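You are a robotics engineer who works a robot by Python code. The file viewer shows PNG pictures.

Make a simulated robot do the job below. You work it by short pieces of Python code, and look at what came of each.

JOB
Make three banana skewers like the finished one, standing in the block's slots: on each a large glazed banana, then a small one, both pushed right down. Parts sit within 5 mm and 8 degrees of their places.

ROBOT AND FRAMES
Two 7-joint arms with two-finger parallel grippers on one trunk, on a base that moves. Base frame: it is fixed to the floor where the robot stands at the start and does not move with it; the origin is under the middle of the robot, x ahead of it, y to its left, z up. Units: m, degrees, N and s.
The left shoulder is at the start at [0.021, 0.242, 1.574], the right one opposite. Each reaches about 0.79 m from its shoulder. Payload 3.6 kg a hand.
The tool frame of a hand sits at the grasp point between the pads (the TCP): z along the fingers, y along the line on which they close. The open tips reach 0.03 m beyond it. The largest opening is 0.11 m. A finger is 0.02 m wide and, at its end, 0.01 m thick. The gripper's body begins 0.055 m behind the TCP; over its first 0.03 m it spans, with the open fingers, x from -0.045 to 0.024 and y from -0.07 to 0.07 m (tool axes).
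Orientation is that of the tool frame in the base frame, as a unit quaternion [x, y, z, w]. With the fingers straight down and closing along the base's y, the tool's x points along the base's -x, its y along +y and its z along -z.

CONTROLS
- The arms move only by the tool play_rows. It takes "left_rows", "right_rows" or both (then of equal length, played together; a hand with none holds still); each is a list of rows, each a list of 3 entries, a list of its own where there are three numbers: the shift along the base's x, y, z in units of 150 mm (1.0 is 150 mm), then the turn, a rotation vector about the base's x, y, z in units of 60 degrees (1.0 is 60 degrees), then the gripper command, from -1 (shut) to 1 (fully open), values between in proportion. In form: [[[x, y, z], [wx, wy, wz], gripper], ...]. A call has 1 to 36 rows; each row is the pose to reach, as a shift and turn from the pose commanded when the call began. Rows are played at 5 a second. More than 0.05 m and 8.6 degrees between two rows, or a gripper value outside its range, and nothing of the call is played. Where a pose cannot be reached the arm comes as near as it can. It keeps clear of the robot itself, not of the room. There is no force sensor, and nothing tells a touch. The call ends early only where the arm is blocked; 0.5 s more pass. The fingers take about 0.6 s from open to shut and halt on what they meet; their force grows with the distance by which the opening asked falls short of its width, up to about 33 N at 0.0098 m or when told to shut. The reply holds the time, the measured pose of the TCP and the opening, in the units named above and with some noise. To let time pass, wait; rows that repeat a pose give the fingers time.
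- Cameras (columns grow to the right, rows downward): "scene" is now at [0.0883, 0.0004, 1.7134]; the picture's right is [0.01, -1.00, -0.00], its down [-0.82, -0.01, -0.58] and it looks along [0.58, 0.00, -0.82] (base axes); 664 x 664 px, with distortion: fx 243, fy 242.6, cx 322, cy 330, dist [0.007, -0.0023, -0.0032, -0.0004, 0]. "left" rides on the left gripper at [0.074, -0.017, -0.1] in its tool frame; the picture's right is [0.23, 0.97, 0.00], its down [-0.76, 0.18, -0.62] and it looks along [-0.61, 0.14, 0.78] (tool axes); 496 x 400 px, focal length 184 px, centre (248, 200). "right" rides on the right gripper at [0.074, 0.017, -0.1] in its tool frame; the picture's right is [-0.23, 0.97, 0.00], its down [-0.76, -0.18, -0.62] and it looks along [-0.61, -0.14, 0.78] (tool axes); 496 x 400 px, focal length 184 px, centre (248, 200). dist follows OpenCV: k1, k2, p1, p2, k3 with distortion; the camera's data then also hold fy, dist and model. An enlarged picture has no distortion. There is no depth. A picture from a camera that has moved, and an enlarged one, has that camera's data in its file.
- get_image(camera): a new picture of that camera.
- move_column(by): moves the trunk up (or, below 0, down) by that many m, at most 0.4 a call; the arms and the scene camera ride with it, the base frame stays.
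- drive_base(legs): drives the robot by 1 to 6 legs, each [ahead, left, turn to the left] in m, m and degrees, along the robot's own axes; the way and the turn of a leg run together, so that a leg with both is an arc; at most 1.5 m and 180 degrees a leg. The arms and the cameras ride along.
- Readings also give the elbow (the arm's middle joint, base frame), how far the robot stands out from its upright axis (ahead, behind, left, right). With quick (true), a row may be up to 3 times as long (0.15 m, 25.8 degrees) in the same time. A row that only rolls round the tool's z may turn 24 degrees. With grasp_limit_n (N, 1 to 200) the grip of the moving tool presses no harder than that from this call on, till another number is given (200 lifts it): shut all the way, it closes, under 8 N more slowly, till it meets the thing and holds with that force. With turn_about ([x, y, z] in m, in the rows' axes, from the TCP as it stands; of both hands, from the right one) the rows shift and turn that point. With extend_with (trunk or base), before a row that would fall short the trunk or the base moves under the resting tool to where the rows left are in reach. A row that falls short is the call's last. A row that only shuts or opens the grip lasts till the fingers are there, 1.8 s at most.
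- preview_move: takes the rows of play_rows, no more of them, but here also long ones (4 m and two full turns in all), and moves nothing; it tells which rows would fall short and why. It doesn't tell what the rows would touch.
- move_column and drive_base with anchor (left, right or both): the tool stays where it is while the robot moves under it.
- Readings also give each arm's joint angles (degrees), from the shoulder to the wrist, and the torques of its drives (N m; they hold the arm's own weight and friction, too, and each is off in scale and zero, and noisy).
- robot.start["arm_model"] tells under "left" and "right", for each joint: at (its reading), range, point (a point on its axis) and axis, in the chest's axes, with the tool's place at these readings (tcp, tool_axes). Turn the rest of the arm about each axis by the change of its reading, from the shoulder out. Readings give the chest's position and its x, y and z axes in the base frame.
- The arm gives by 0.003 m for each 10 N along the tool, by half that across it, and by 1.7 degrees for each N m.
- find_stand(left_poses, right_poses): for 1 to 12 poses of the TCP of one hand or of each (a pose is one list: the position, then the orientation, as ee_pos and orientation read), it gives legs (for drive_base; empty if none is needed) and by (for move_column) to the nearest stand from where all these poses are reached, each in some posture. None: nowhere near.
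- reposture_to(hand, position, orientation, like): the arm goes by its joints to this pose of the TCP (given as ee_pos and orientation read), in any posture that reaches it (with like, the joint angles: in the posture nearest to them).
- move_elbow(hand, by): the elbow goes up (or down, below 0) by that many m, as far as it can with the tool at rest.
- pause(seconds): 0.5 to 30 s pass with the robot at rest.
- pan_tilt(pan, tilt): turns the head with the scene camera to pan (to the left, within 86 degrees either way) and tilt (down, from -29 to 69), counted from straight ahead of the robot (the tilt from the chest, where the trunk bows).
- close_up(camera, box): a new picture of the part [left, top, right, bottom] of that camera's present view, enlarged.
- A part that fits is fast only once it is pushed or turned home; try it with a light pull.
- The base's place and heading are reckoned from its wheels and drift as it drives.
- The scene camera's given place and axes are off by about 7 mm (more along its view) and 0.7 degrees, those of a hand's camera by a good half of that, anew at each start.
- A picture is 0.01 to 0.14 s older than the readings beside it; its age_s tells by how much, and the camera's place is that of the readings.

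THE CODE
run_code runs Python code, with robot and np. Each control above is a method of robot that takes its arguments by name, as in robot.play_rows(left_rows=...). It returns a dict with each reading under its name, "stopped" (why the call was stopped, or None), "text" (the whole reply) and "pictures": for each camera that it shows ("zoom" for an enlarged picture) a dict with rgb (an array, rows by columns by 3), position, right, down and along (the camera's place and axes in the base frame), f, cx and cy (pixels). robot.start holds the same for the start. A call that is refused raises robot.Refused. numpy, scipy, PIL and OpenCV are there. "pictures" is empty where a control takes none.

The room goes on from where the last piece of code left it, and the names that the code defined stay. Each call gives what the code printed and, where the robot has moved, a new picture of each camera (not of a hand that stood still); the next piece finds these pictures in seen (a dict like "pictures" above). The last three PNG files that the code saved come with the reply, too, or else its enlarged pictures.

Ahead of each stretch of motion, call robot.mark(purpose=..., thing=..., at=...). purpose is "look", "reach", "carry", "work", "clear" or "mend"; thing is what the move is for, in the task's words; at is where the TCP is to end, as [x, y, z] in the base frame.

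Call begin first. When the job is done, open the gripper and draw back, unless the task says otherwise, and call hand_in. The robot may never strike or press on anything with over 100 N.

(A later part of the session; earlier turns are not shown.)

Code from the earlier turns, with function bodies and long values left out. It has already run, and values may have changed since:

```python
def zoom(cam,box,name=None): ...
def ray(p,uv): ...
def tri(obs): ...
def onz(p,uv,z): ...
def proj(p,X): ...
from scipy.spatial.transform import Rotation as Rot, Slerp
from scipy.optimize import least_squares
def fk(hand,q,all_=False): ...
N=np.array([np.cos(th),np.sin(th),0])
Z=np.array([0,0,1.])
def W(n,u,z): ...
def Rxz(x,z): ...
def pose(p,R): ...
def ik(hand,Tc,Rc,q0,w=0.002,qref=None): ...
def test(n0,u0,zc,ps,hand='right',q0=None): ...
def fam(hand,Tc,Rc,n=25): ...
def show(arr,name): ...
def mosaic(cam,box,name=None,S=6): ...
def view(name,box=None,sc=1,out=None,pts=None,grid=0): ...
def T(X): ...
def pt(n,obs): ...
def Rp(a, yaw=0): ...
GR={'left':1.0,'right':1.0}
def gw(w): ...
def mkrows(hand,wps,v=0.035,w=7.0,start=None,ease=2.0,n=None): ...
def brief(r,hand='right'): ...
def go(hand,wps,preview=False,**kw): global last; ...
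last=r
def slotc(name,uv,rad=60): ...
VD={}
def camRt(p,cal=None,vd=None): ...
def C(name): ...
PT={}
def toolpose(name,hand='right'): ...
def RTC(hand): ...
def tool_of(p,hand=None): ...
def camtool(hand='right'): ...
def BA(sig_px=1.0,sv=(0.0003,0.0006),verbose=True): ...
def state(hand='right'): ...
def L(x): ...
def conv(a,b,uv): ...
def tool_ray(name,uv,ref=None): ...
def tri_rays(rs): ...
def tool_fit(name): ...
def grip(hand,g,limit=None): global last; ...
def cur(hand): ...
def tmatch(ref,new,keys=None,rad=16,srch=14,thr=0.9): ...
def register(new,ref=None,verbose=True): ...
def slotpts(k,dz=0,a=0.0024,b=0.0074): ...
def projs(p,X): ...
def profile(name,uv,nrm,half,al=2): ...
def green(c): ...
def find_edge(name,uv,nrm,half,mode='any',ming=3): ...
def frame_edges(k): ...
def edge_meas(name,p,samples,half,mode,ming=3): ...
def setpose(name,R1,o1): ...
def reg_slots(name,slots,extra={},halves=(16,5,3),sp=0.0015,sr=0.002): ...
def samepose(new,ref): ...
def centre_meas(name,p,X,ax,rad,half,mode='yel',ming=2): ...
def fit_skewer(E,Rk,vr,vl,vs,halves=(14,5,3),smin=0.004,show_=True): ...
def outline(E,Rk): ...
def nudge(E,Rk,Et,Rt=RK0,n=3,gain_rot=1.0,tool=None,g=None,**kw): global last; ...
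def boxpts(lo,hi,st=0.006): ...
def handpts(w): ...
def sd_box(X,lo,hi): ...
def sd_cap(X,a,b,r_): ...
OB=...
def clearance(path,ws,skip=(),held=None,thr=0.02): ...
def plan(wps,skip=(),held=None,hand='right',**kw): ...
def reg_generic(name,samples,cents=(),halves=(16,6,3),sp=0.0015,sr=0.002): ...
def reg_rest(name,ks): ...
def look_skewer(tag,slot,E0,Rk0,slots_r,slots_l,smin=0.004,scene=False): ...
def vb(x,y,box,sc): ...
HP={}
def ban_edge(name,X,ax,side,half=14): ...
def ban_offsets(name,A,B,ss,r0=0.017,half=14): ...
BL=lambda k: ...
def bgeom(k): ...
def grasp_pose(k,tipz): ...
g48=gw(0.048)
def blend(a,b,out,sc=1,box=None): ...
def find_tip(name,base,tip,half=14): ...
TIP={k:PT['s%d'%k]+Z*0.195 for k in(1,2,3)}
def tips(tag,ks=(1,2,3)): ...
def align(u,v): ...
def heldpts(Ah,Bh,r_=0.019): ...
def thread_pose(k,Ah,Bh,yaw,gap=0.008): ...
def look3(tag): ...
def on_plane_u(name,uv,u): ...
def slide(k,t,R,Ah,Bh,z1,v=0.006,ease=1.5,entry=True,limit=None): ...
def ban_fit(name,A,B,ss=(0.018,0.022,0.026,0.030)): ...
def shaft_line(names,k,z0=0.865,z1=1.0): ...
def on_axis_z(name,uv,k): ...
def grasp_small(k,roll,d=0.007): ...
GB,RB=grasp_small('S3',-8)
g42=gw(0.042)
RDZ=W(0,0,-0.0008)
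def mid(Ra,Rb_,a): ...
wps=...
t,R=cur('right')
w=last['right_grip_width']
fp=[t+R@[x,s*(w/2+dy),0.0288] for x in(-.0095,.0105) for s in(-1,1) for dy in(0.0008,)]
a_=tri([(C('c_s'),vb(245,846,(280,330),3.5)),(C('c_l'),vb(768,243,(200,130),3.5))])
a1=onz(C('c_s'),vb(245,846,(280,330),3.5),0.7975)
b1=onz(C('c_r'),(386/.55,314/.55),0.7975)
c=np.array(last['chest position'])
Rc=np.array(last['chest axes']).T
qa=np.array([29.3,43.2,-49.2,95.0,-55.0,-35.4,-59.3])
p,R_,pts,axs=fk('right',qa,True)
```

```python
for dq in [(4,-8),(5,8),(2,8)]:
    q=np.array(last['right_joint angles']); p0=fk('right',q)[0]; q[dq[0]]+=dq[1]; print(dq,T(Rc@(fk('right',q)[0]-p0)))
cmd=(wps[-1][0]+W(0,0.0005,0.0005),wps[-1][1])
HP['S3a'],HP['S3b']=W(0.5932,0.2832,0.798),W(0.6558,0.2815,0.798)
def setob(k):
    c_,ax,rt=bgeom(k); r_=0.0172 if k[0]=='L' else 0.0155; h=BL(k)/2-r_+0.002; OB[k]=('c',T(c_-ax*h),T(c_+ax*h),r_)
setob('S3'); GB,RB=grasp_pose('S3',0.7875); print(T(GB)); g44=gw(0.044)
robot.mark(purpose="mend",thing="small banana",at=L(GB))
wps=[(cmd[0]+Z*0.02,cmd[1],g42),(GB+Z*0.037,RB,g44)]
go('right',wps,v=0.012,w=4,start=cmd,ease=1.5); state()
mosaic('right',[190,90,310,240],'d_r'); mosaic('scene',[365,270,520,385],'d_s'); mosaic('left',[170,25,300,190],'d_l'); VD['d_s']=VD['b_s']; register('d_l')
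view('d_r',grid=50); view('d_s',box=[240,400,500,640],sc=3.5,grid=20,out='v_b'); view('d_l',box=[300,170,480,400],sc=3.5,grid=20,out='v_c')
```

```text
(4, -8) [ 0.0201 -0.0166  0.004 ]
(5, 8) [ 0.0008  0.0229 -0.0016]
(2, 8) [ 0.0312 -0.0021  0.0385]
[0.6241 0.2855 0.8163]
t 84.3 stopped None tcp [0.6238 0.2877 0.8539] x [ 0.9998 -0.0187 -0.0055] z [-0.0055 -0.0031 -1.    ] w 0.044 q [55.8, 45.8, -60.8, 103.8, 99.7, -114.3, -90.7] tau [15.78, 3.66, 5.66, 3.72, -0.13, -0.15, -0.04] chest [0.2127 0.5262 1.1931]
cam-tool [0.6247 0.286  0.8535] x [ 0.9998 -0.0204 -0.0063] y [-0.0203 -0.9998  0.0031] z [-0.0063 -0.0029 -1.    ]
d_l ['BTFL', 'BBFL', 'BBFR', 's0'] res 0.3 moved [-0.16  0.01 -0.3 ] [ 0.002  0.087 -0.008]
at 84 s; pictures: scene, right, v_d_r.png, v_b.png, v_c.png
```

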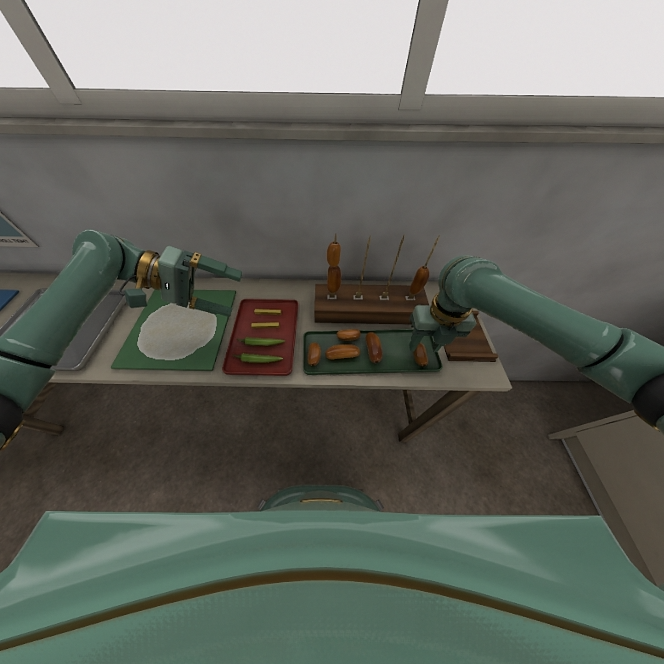

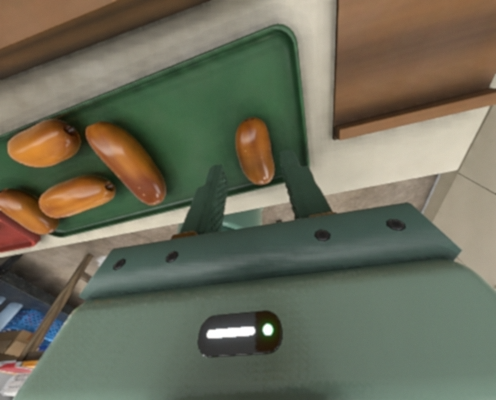

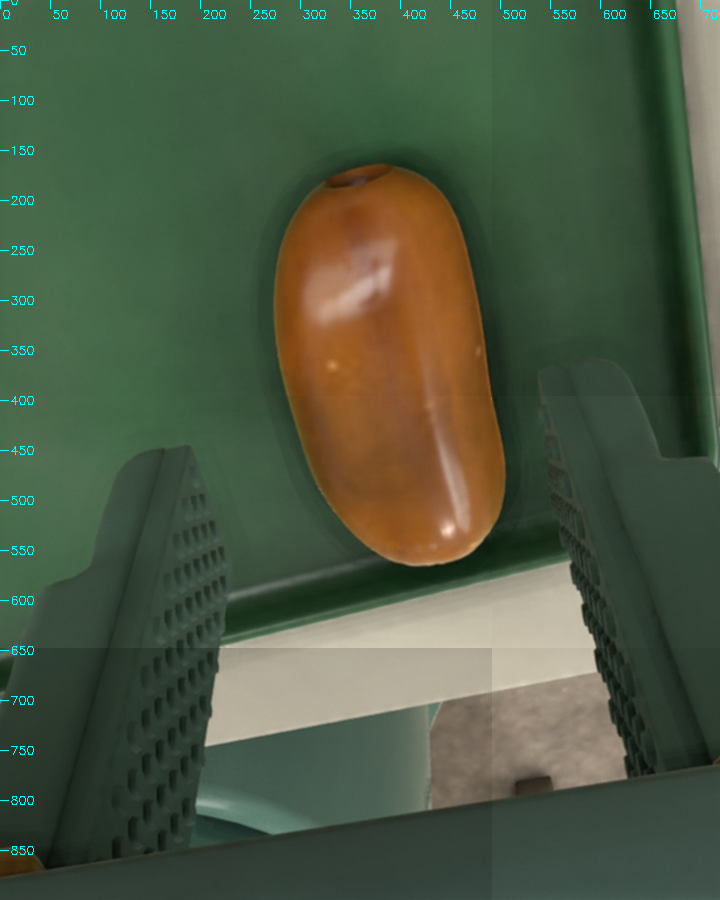

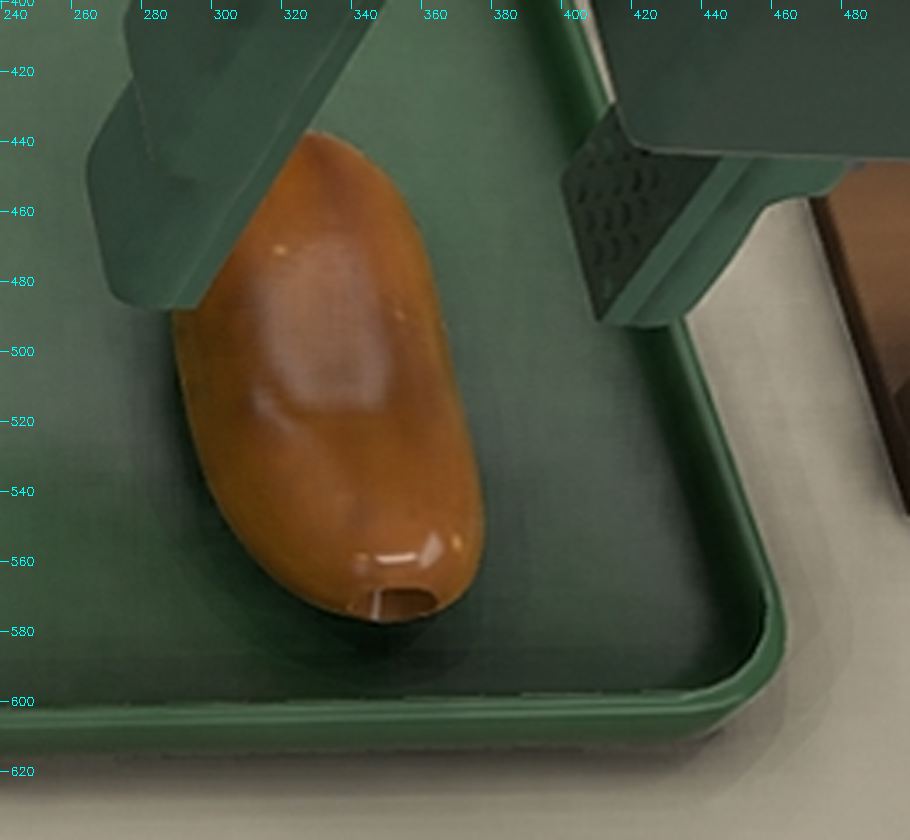

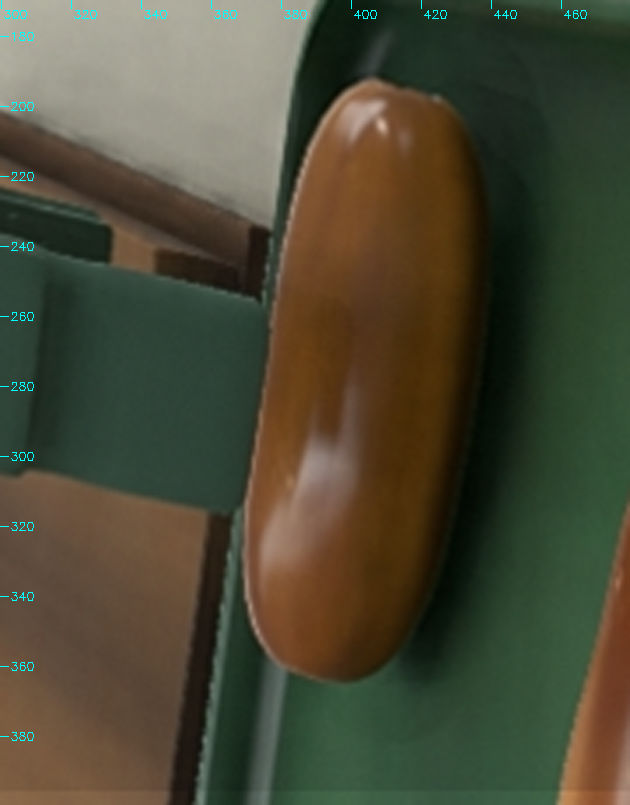

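```python
a_=tri([(C('d_s'),(352,571.5)),(C('d_l'),(415,195.5))]); print(T(a_[0]),a_[1])
t,R=cur('right'); tc,_=tool_of('d_r'); b1=onz(C('d_r'),(358,176),0.7975+(tc-t)[2])+(t-tc); print(T(b1),np.linalg.norm(b1-a_[0]))
o=ban_offsets('d_r',a_[0]+(tc-t),b1+(tc-t),[-0.015,0,0.015],r0=0.015,half=30); print(o*1e3)
HP['S3a']=a_[0]; HP['S3b']=b1; setob('S3'); GB,RB=grasp_pose('S3',0.7875); print(T(GB),T(RB[:,0]),T(t))
t=t+RDZ
plan([(GB,RB,g44)],v=0.012,ease=1.5,start=(t,R))
robot.mark(purpose="reach",thing="small banana",at=L(GB))
go('right',[(GB,RB,g44)],v=0.012,ease=1.5,start=(t,R))
mosaic('right',[195,90,315,240],'e_r'); view('e_r',grid=50)
```

```text
[0.5936 0.2824 0.7966] [0.0002, 0.0002]
[0.655  0.2812 0.7975] 0.061500047505969525
[[-16.8095  13.3872]
 [-17.7069  13.1006]
 [-16.2305  12.9788]]
[0.6239 0.285  0.8163] [ 0.9998 -0.0187  0.    ] [0.6243 0.2868 0.8537]
clearance: {'fing-table': (0.0073, 4), 'fing-S3': (0.0056, 2), 'fing-tray': (0.0048, 4), 'fing-rimR': (0.0145, 4)}
5 rows: every row is in reach
t 85.6 stopped None tcp [0.6233 0.2838 0.8188] x [ 0.9999 -0.0167  0.0031] z [ 0.0032  0.0047 -1.    ] w 0.044 q [51.2, 44.6, -60.2, 100.5, 92.8, -108.4, -96.1] tau [14.25, 3.43, 5.68, 4.16, -0.18, -0.01, -0.02] chest [0.2126 0.5261 1.1931]
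at 86 s; pictures: scene, right, v_e_r.png
```

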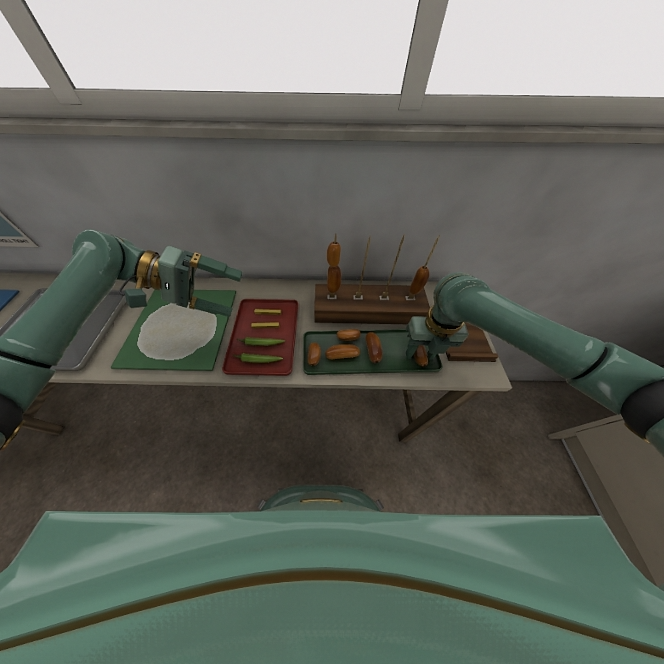

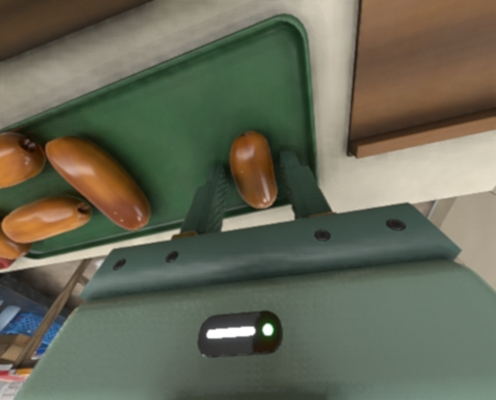

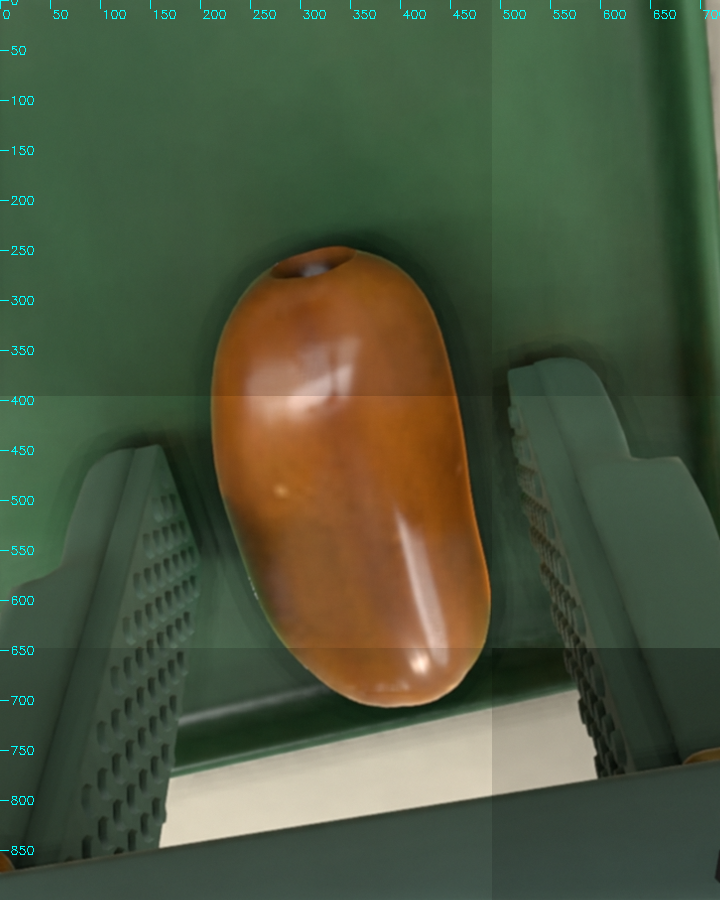

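```python
grip('right',-1,limit=8)
mosaic('right',[195,90,315,240],'f_r'); mosaic('scene',[365,270,520,385],'f_s'); VD['f_s']=VD['b_s']
t,R=cur('right'); print(T(t))
def inhand(name,k,zb,y):
    h=BL(k)/2; return np.array([-h,y,zb]),np.array([h,y,zb])
def tool_view(name):
    t_,R_=tool_of(name); return t_,R_
tc,Rc_=tool_of('f_r'); zb=t[2]-0.0008-0.7975
Ah=R.T@(HP['S3a']-t-RDZ); Bh=R.T@(HP['S3b']-t-RDZ); print(Ah,Bh)
view('f_r',grid=50,pts=projs(C('f_r'),[tc+Rc_@Ah,tc+Rc_@Bh]),out='v_c')
tips('g',ks=(1,2)); 
view('f_s',box=[240,400,500,640],sc=3.5,grid=20,out='v_b',pts=[proj(C('f_s'),HP['S3a'])])
```

```text
t 87.4 stopped None tcp [0.6233 0.2839 0.819 ] x [ 0.9999 -0.0167  0.0012] z [ 0.0012  0.0043 -1.    ] w 0.0281 q [51.4, 44.5, -60.2, 100.4, 93.0, -108.5, -96.1] tau [14.48, 3.83, 5.51, 3.79, -0.15, -0.01, -0.13] chest [0.2125 0.5262 1.1931]
[0.6236 0.2838 0.8194]
[-0.03    0.0021  0.0221] [0.0315 0.0021 0.0211]
tip 1 [0.7748 0.4359 1.03  ] [0.0002, 0.0002] lean mm [ -4.5429   0.3171 195.4946]
tip 2 [0.7793 0.3639 1.0301] [0.0002, 0.0002] lean mm [ -0.0387   0.4489 195.5591]
at 87 s; pictures: scene, right, v_c.png, v_a.png, v_b.png
```

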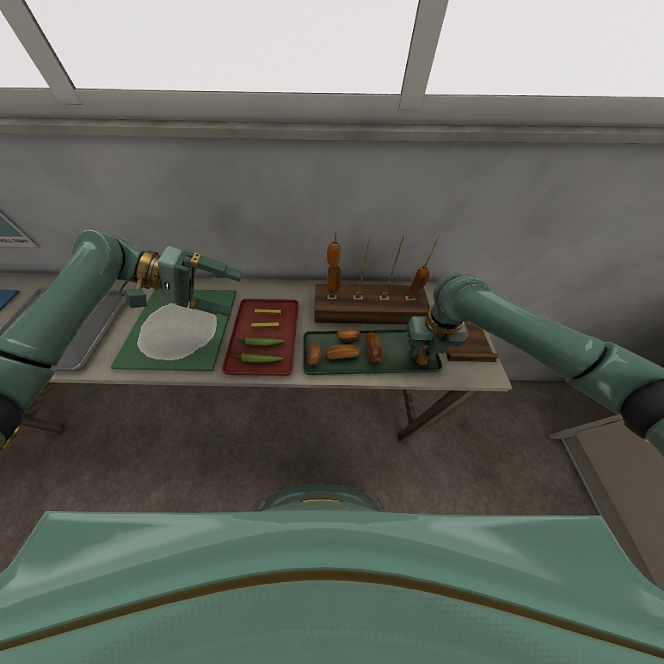

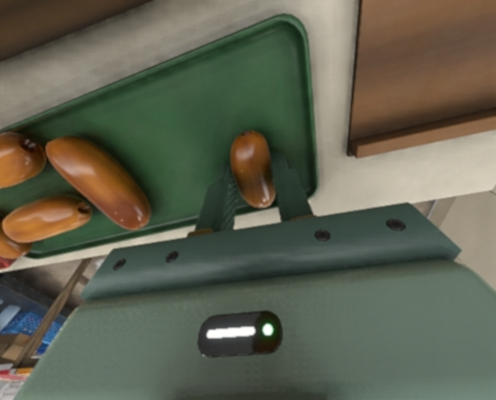

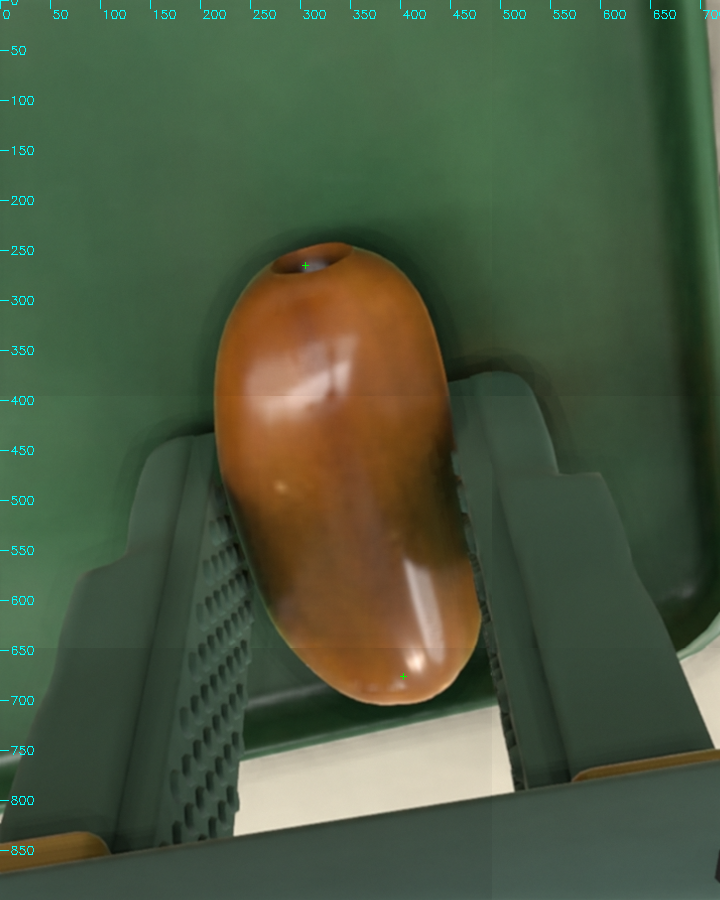

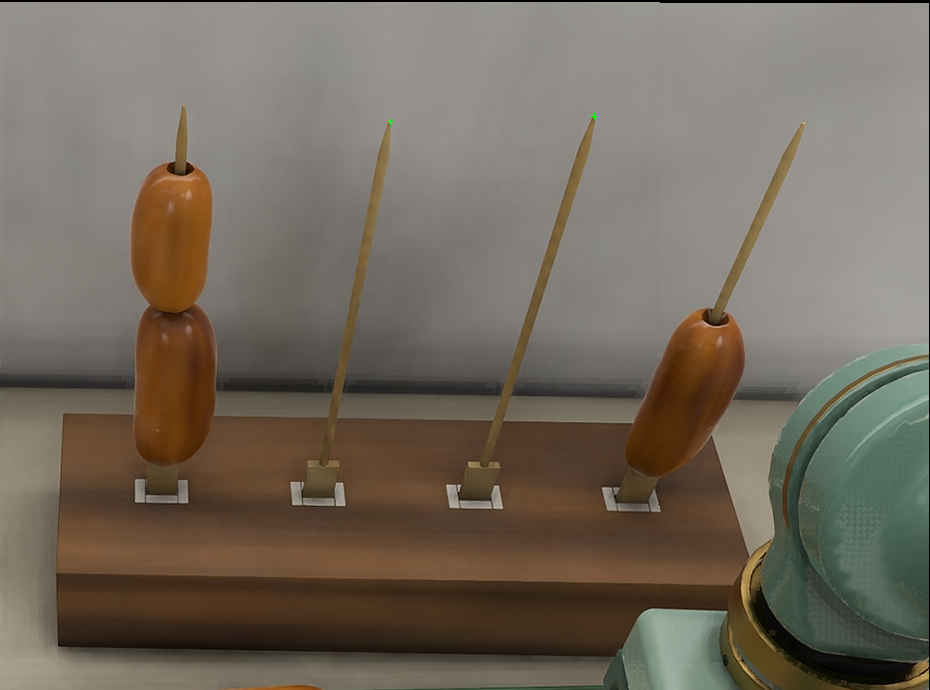

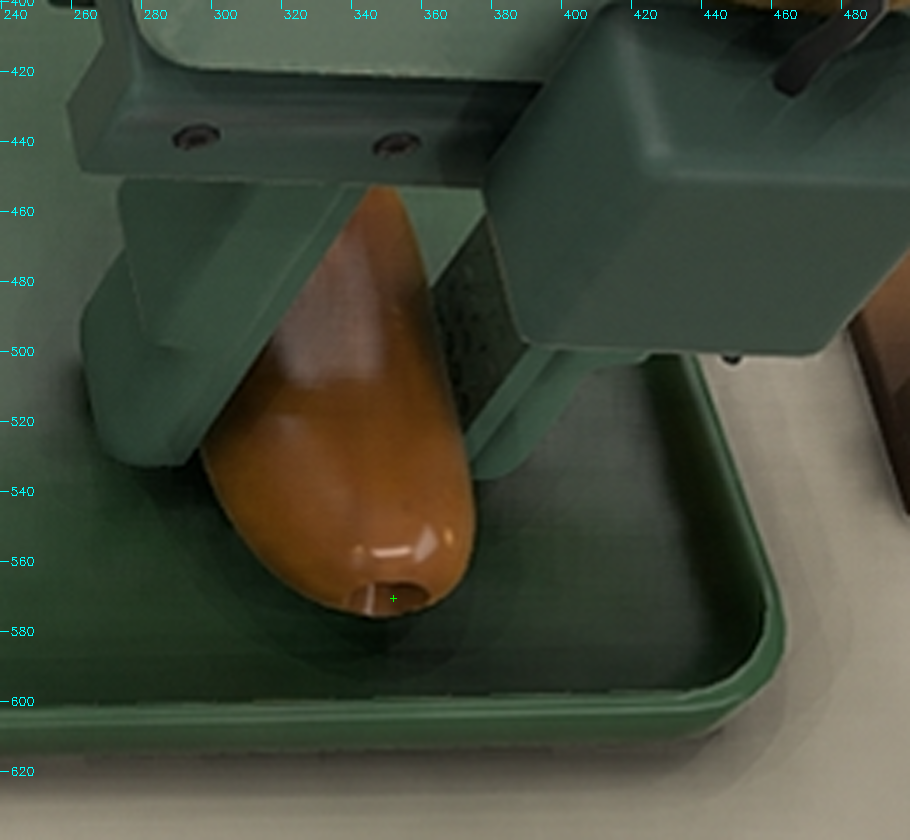

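```python
def tip_from(tag,k):
    X,e=tri([(C(v),find_tip(v,PT['s%d'%k],TIP[k])) for v in(tag+'_s',tag+'_l')]); TIP[k]=X; print('tip',k,T(X),e)
tip_from('g',3)
Ah=np.array([-0.030,0.0026,0.0213]); Bh=np.array([0.032,0.003,0.0211])
pre,Rt=thread_pose(3,Ah,Bh,10,gap=0.009); del OB['S3']
wps=[(t+Z*0.05,Rp(88,0),-1),(W(0.655,0.288,1.0),Rp(42,5),-1),(W(0.72,0.288,1.083),Rp(6,9),-1),(pre+Z*0.01,Rt,-1),(pre,Rt,-1)]
plan(wps,held=heldpts(Ah,Bh),v=0.033,w=6.5,start=(t,R),ease=3)
robot.mark(purpose="carry",thing="small banana",at=L(pre))
go('right',wps,v=0.033,w=6.5,start=(t,R),ease=3)
def measure_over(tag,k,Ah,Bh):
    look3(tag); tip_from(tag,k); t,R=cur('right'); A0,B0=t+R@Ah,t+R@Bh; print('by readings: lower mouth - tip',T(A0-TIP[k])*1e3)
    pp=[A0,B0,TIP[k]]
    c_=proj(C(tag+'_l'),(A0+B0)/2); view(tag+'_l',box=[c_[0]-190,c_[1]-65,c_[0]+220,c_[1]+65],sc=3.4,grid=20,pts=projs(C(tag+'_l'),pp),out='v_a')
    c_=proj(C(tag+'_s'),(A0+B0)/2); view(tag+'_s',box=[c_[0]-120,c_[1]-160,c_[0]+120,c_[1]+190],sc=3,grid=20,pts=projs(C(tag+'_s'),pp),out='v_b')
    tc,Rc_=tool_of(tag+'_r'); view(tag+'_r',box=[120,120,560,860],sc=1.4,grid=50,pts=projs(C(tag+'_r'),[X+tc-t for X in pp+[TIP[k]-Z*0.01]]),out='v_c')
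    return t,R,A0,B0
t,R,A0,B0=measure_over('h',3,Ah,Bh); ban_fit('h_l',A0,B0,ss=(0.015,0.018,0.021,0.024))
```

```text
tip 3 [0.7779 0.2907 1.0301] [0.0002, 0.0002]
clearance: {'fing-table': (0.0157, 0), 'fing-tray': (0.0132, 0), 'held-table': (0.0045, 0), 'held-sk3': (0.0094, 18), 'held-tray': (0.002, 0), 'held-rimN': (0.0089, 0)}
19 rows: every row is in reach
t 91.7 stopped None tcp [0.7556 0.2906 1.0665] x [-0.0027 -0.0008  1.    ] z [0.9849 0.1733 0.0028] w 0.0281 q [40.3, 51.6, -43.5, 118.4, -5.5, -48.4, -93.5] tau [12.92, 5.04, 7.04, 4.93, -0.65, -0.08, 0.01] chest [0.2124 0.5271 1.1949]
tip 3 [0.778  0.2909 1.0298] [0.0003, 0.0003]
by readings: lower mouth - tip [-0.467   0.305   5.8335]
h_l mid lo [-2.   -2.   -1.82 -1.76] hi [-2.08 -2.16 -2.23   nan] w [25.  24.3 22.9 21.4 24.6 23.7 22.3  nan] tilt [-0.14 -0.24 -0.56   nan] side [-0.9387 -0.3446 -0.0073]
at 92 s; pictures: scene, right, v_a.png, v_b.png, v_c.png
```

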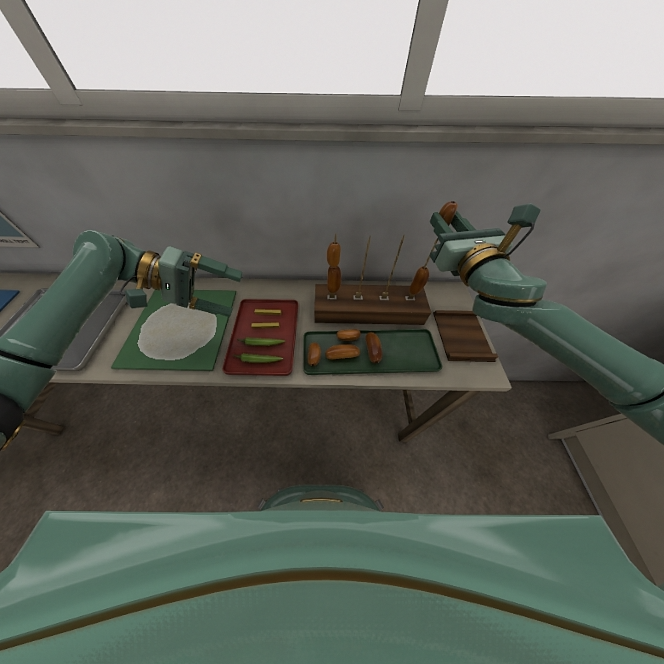

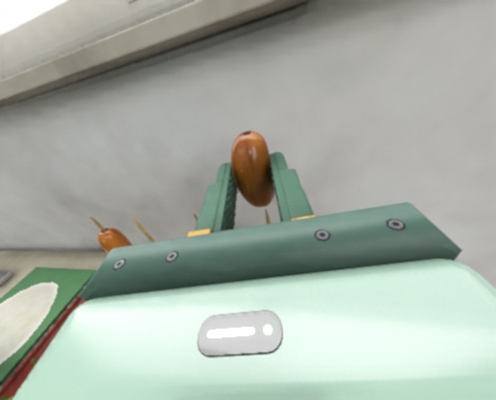

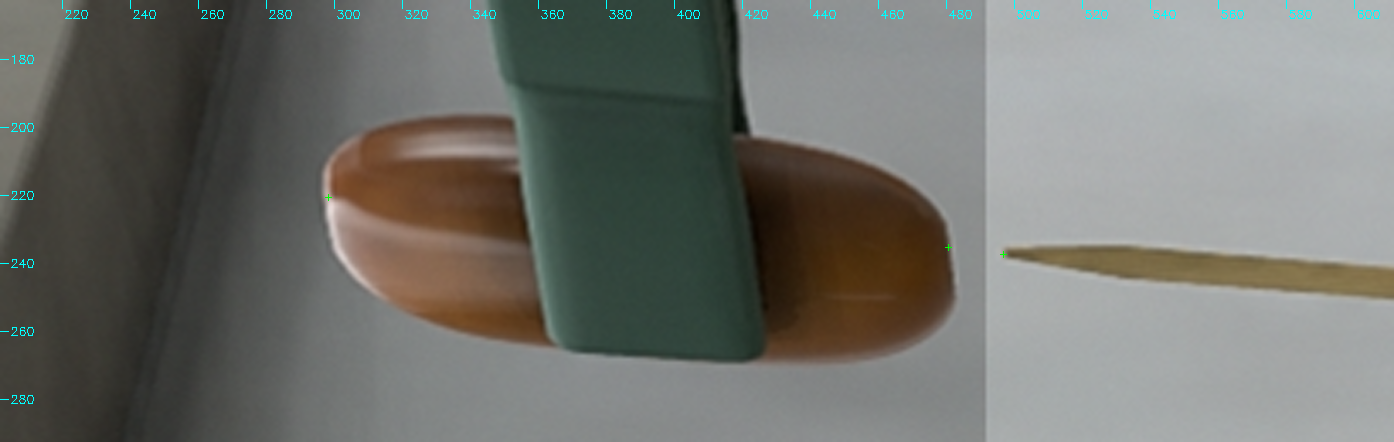

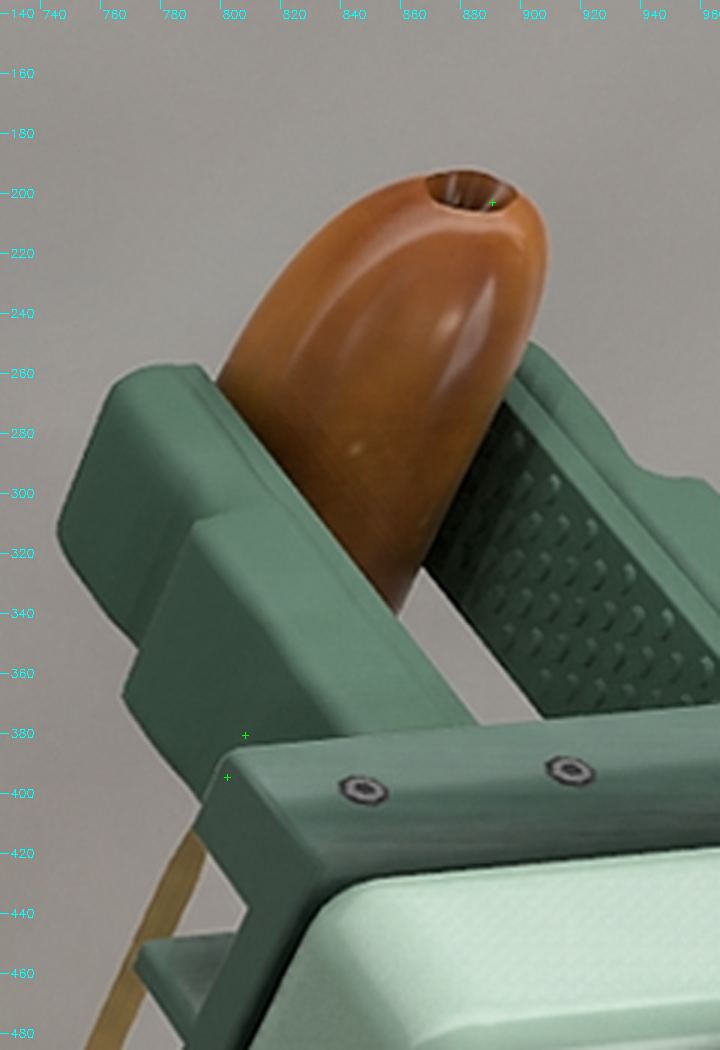

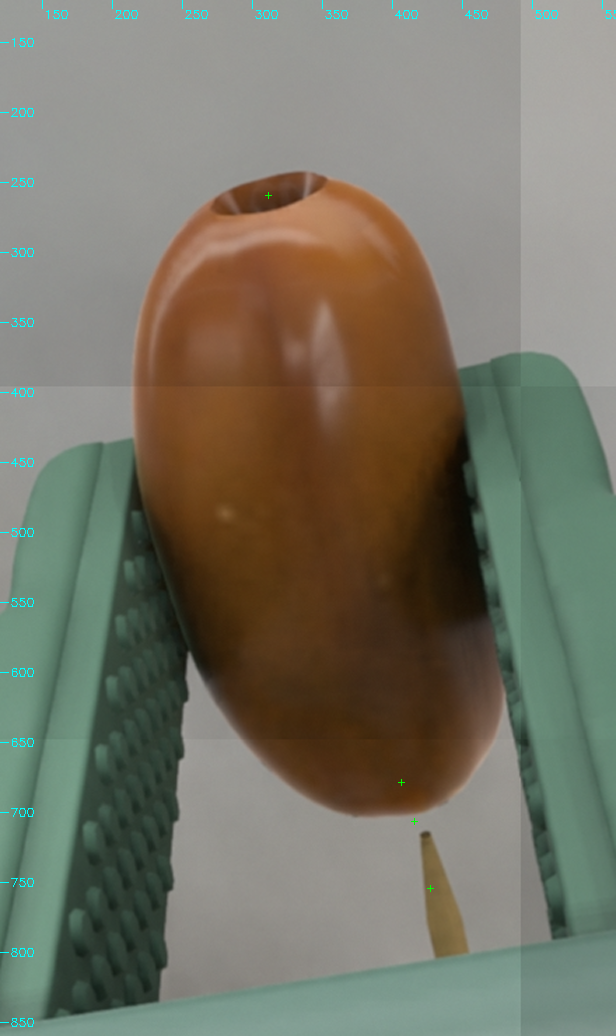

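```python
def solve_over(tag,k,t,R,Ah,Bh,sB=None,lA=None,rT=None):
    tc,_=tool_of(tag+'_r'); cs,cl,cr=C(tag+'_s'),C(tag+'_l'),C(tag+'_r')
    def f(d):
        out=[d/0.003]
        if sB is not None: out.append((proj(cs,t+d+R@Bh)-sB)/2.0)
        if lA is not None: out.append((proj(cl,t+d+R@Ah)-lA)/1.2)
        if rT is not None: out.append((proj(cr,TIP[k]+tc-t-d)-rT)/4.0)
        return np.concatenate(out)
    s=least_squares(f,np.zeros(3),x_scale=1e-3); print('hand correction mm',T(s.x)*1e3,'res',np.round(s.fun[3:],1),'lower mouth - tip',T(t+s.x+R@Ah-TIP[k])*1e3); return t+s.x
t=solve_over('h',3,t,R,Ah,Bh,sB=(883.5,199),lA=(481.3,239.5),rT=(424,713))
ZL=0.8545; ZS=0.9415
robot.mark(purpose="work",thing="small banana down the skewer",at=L(np.r_[PT['s3'][:2],ZS]-R@Ah))
def thread(k,t,R,Ah,Bh,z1):
    """one stroke: slow through the mouth, faster down the shaft, slow onto the seat"""
    global last
    A=t+R@Ah; base=PT['s%d'%k]; Rv=align(R@(Bh-Ah),Z)@R; zt=TIP[k][2]; sl=Slerp([0,1],Rot.from_matrix(np.array([R,Rv])))
    zs=[A[2]-(A[2]-zt-0.0015)*0.4,zt+0.0015,zt-0.002,zt-0.007,zt-0.014,zt-0.023]
    tail=[z1+0.019,z1+0.010,z1+0.004,z1+0.001,z1]; n=max(1,int(np.ceil((zs[-1]-tail[0])/0.013)))
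    zs+=list(np.linspace(zs[-1],tail[0],n+1)[1:])+tail[1:]; rows=[]
    for i,z in enumerate(zs):
        a=float(np.clip((zt-0.007-z)/0.03,0,1)); xy=TIP[k][:2]*(1-a)+base[:2]*a
        if i==0: xy=A[:2]*0.35+TIP[k][:2]*0.65
        Rr=sl(float(np.clip((zt-z)/0.03,0,1))).as_matrix(); p=np.r_[xy,z]-Rr@Ah
        rows.append([L((p-t)/0.15),L(np.degrees(Rot.from_matrix(Rr@R.T).as_rotvec())/60),GR['right']])
    r=robot.play_rows(right_rows=rows); last=r; brief(r); print('wanted',T(p)); return r
thread(3,t,R,Ah,Bh,ZS-0.0025)
look3('i'); view('i_l',box=[450,130,1200,600],sc=1.7,grid=50,out='v_a'); view('i_r',grid=50,out='v_b')
```

```text
hand correction mm [1.4153 1.5048 0.0821] res [ 0.5  0.6 -0.3  0.4  0.2 -0.1] lower mouth - tip [0.9483 1.8098 5.9156]
t 94.8 stopped None tcp [0.7574 0.2885 0.9734] x [-0.0012  0.0041  1.    ] z [0.9846 0.1747 0.0004] w 0.0282 q [29.0, 44.9, -41.5, 107.5, -30.1, -37.2, -84.7] tau [9.87, 4.74, 3.59, 4.14, -0.07, -0.22, -0.22] chest [0.2119 0.5271 1.195 ]
wanted [0.7579 0.2903 0.9691]
at 95 s; pictures: scene, right, v_a.png, v_b.png
```

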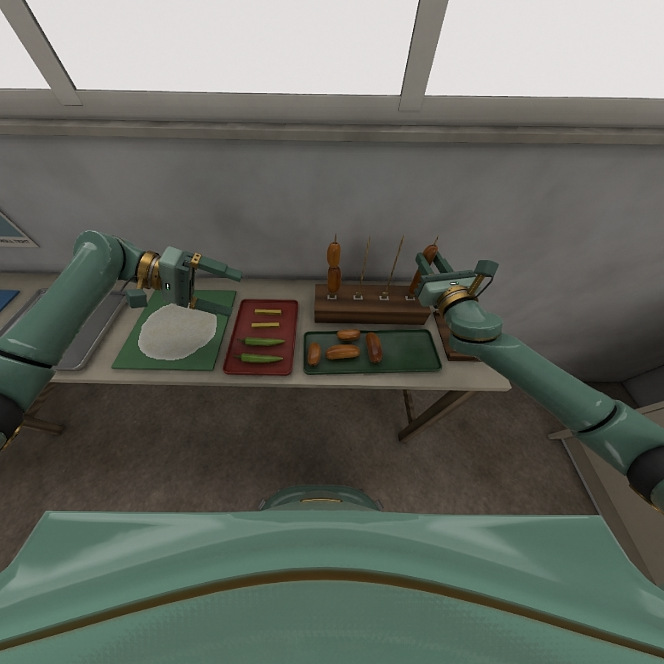

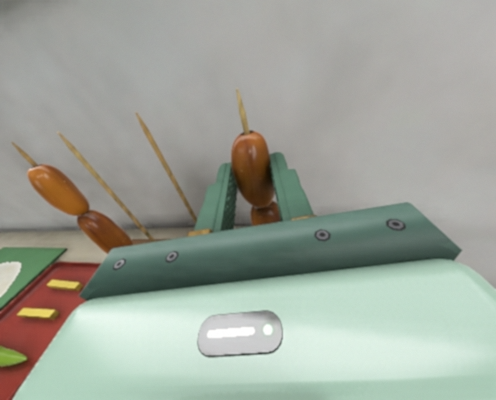

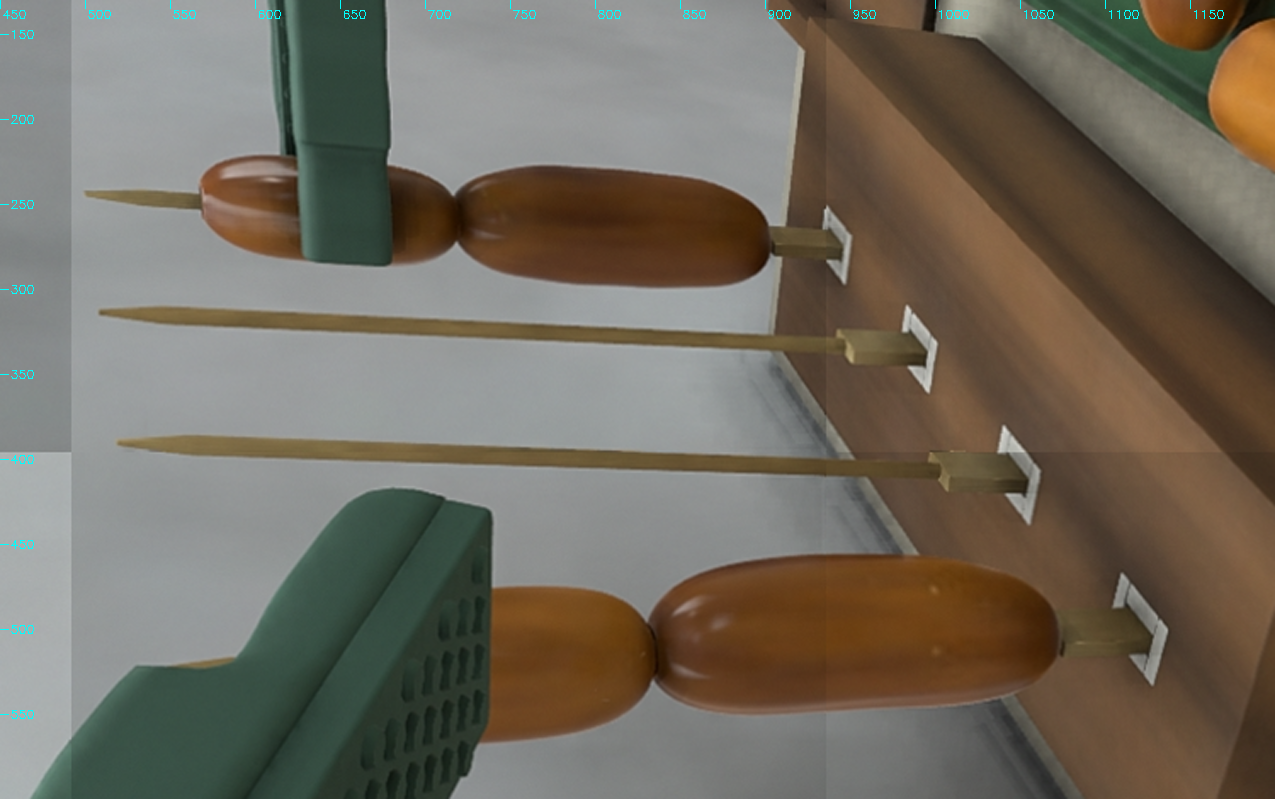

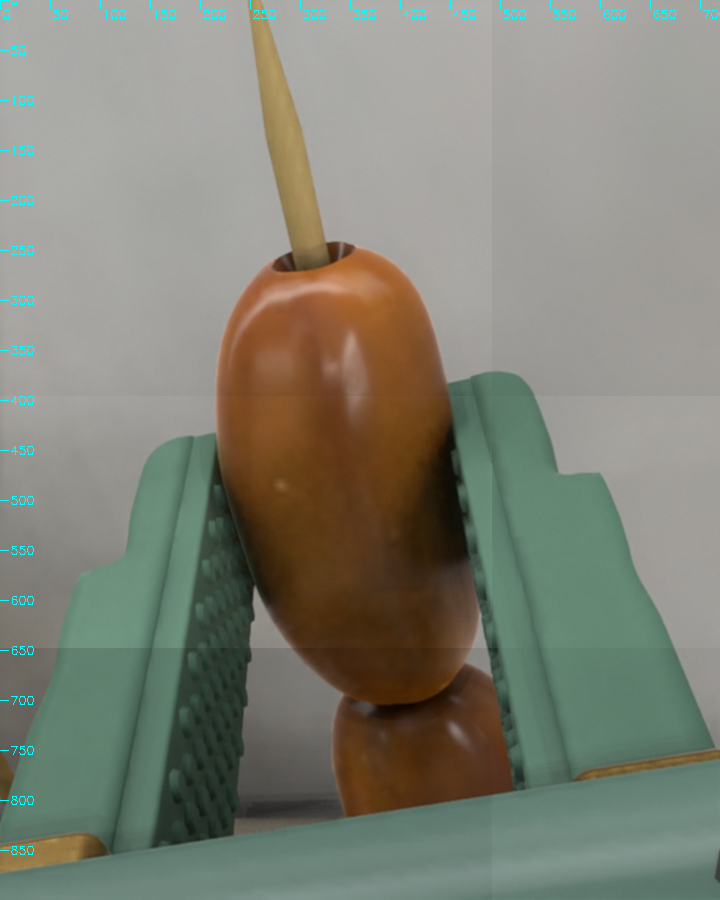

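```python
OB['b3']=('c',(0.7793,0.2905,0.87),(0.7793,0.2905,0.99),0.0175)
t,R=cur('right'); robot.mark(purpose="clear",thing="small banana",at=L(t-R[:,2]*0.04))
grip('right',g44); t,R=cur('right')
GB,RB=grasp_pose('L1',0.787); GB=GB-N*0.0005; print(T(GB))
wps=[(t-R[:,2]*0.04,R,g44),(W(0.665,0.37,0.96),mid(R,RB,0.5),g44),(GB+Z*0.085+W(0,-0.008,0),mid(R,RB,0.98),g44),(GB+Z*0.04,RB,g44)]
plan(wps,v=0.028,w=6.5,start=(t,R),ease=3); clearance([(GB,RB)],0.044)
```

```text
t 95.4 stopped None tcp [0.7556 0.288  0.9689] x [-0.0016  0.0054  1.    ] z [0.9844 0.1761 0.0006] w 0.0441 q [28.6, 44.9, -41.3, 107.3, -30.9, -36.9, -84.2] tau [12.72, 4.73, 5.09, 5.82, -0.46, -0.34, -0.15] chest [0.2123 0.527  1.1948]
[0.6264 0.4808 0.8158]
clearance: {'fing-L1': (0.019, 24), 'fing-S2': (0.0179, 24), 'fing-sk3': (0.018, 0), 'fing-b3': (0.0027, 0)}
25 rows: every row is in reach
clearance: {'fing-table': (0.0068, 0), 'fing-L1': (0.0047, 0), 'fing-S2': (-0.0012, 0), 'fing-tray': (0.0043, 0), 'fing-rimN': (0.0169, 0)}
at 95 s; pictures: scene, right
```

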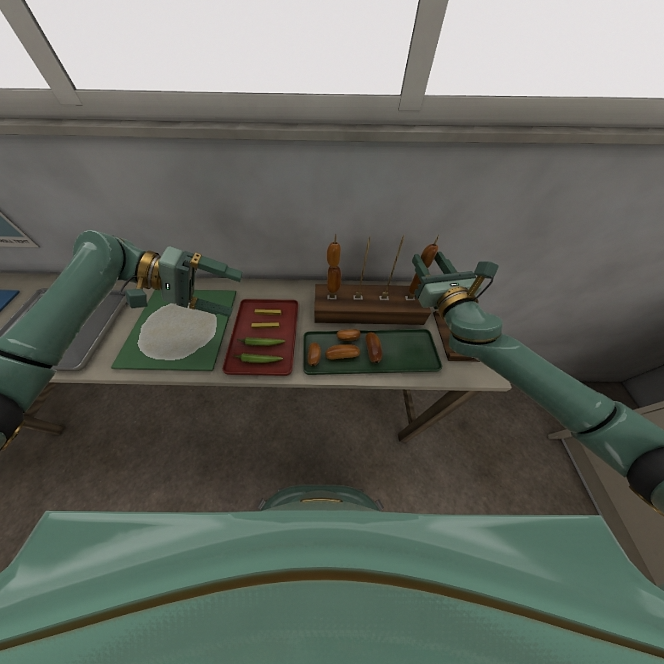

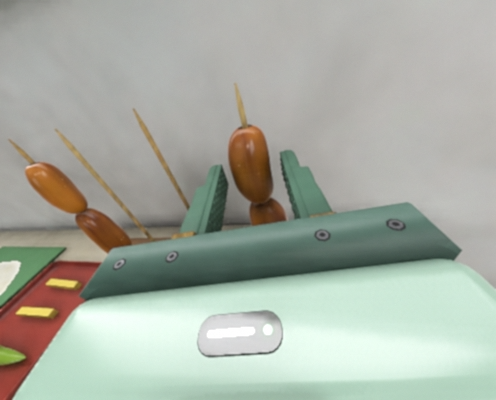

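```python
GB,RB=grasp_small('L1',5,d=0.0088); GB=GB-N*0.0008; print(T(GB),T(RB[:,1]),T(RB[:,2])); clearance([(GB,RB)],0.044)
wps=[(t-R[:,2]*0.04,R,g44),(W(0.665,0.37,0.96),mid(R,RB,0.5),g44),(GB-RB[:,2]*0.085+W(0,-0.008,0),mid(R,RB,0.98),g44),(GB-RB[:,2]*0.036,RB,g44)]
plan(wps,v=0.028,w=6.5,start=(t,R),ease=3)
robot.mark(purpose="reach",thing="large banana",at=L(GB))
go('right',wps,v=0.028,w=6.5,start=(t,R),ease=3); state()
def look_tray(tag,k):
    mosaic('right',[130,70,340,230],tag+'_r'); mosaic('scene',[298,270,460,385],tag+'_s'); register(tag+'_s'); t,R=cur('right'); tc,_=tool_of(tag+'_r')
    pp=[HP[k+'a'],HP[k+'b']]; view(tag+'_r',grid=50,pts=projs(C(tag+'_r'),[X+tc-t for X in pp]),out='v_a')
    w=last['right_grip_width']; fp=[t+R@[x,s*(w/2+0.0008)+0.0004,0.0288] for x in(-.0095,.0105) for s in(-1,1)]
    c_=proj(C(tag+'_s'),(pp[0]+pp[1])/2); view(tag+'_s',box=[c_[0]-170,c_[1]-190,c_[0]+190,c_[1]+110],sc=3,grid=20,pts=projs(C(tag+'_s'),pp+fp),out='v_b'); return t,R
t,R=look_tray('j','L1')
```

```text
[0.6244 0.4806 0.818 ] [-0.9898 -0.1123 -0.0872] [ 0.0866  0.0098 -0.9962]
clearance: {'fing-table': (0.0062, 0), 'fing-L1': (0.0045, 0), 'fing-S2': (0.0015, 0), 'fing-tray': (0.0037, 0), 'fing-rimN': (0.0172, 0)}
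clearance: {'fing-L1': (0.0174, 24), 'fing-sk3': (0.018, 0), 'fing-b3': (0.0027, 0)}
25 rows: every row is in reach
t 102.4 stopped None tcp [0.6214 0.4798 0.852 ] x [ 0.1169 -0.9931 -0.0053] z [ 0.0808  0.0148 -0.9966] w 0.0441 q [60.3, 18.1, -69.6, 96.5, 91.5, -119.7, 13.1] tau [16.11, -0.09, 5.26, 4.94, -0.29, -0.03, -0.09] chest [0.2118 0.5253 1.1955]
cam-tool [0.6223 0.4797 0.8533] x [ 0.1163 -0.9932 -0.0042] y [-0.9899 -0.1156 -0.0821] z [ 0.0811  0.0137 -0.9966]
j_s ['BTBL', 'BTFL', 'BBFL', 'rl_near'] res 0.19 moved [-0.05  0.02  0.01] [ 0.018 -0.009  0.007]
at 102 s; pictures: scene, right, v_a.png, v_b.png
```

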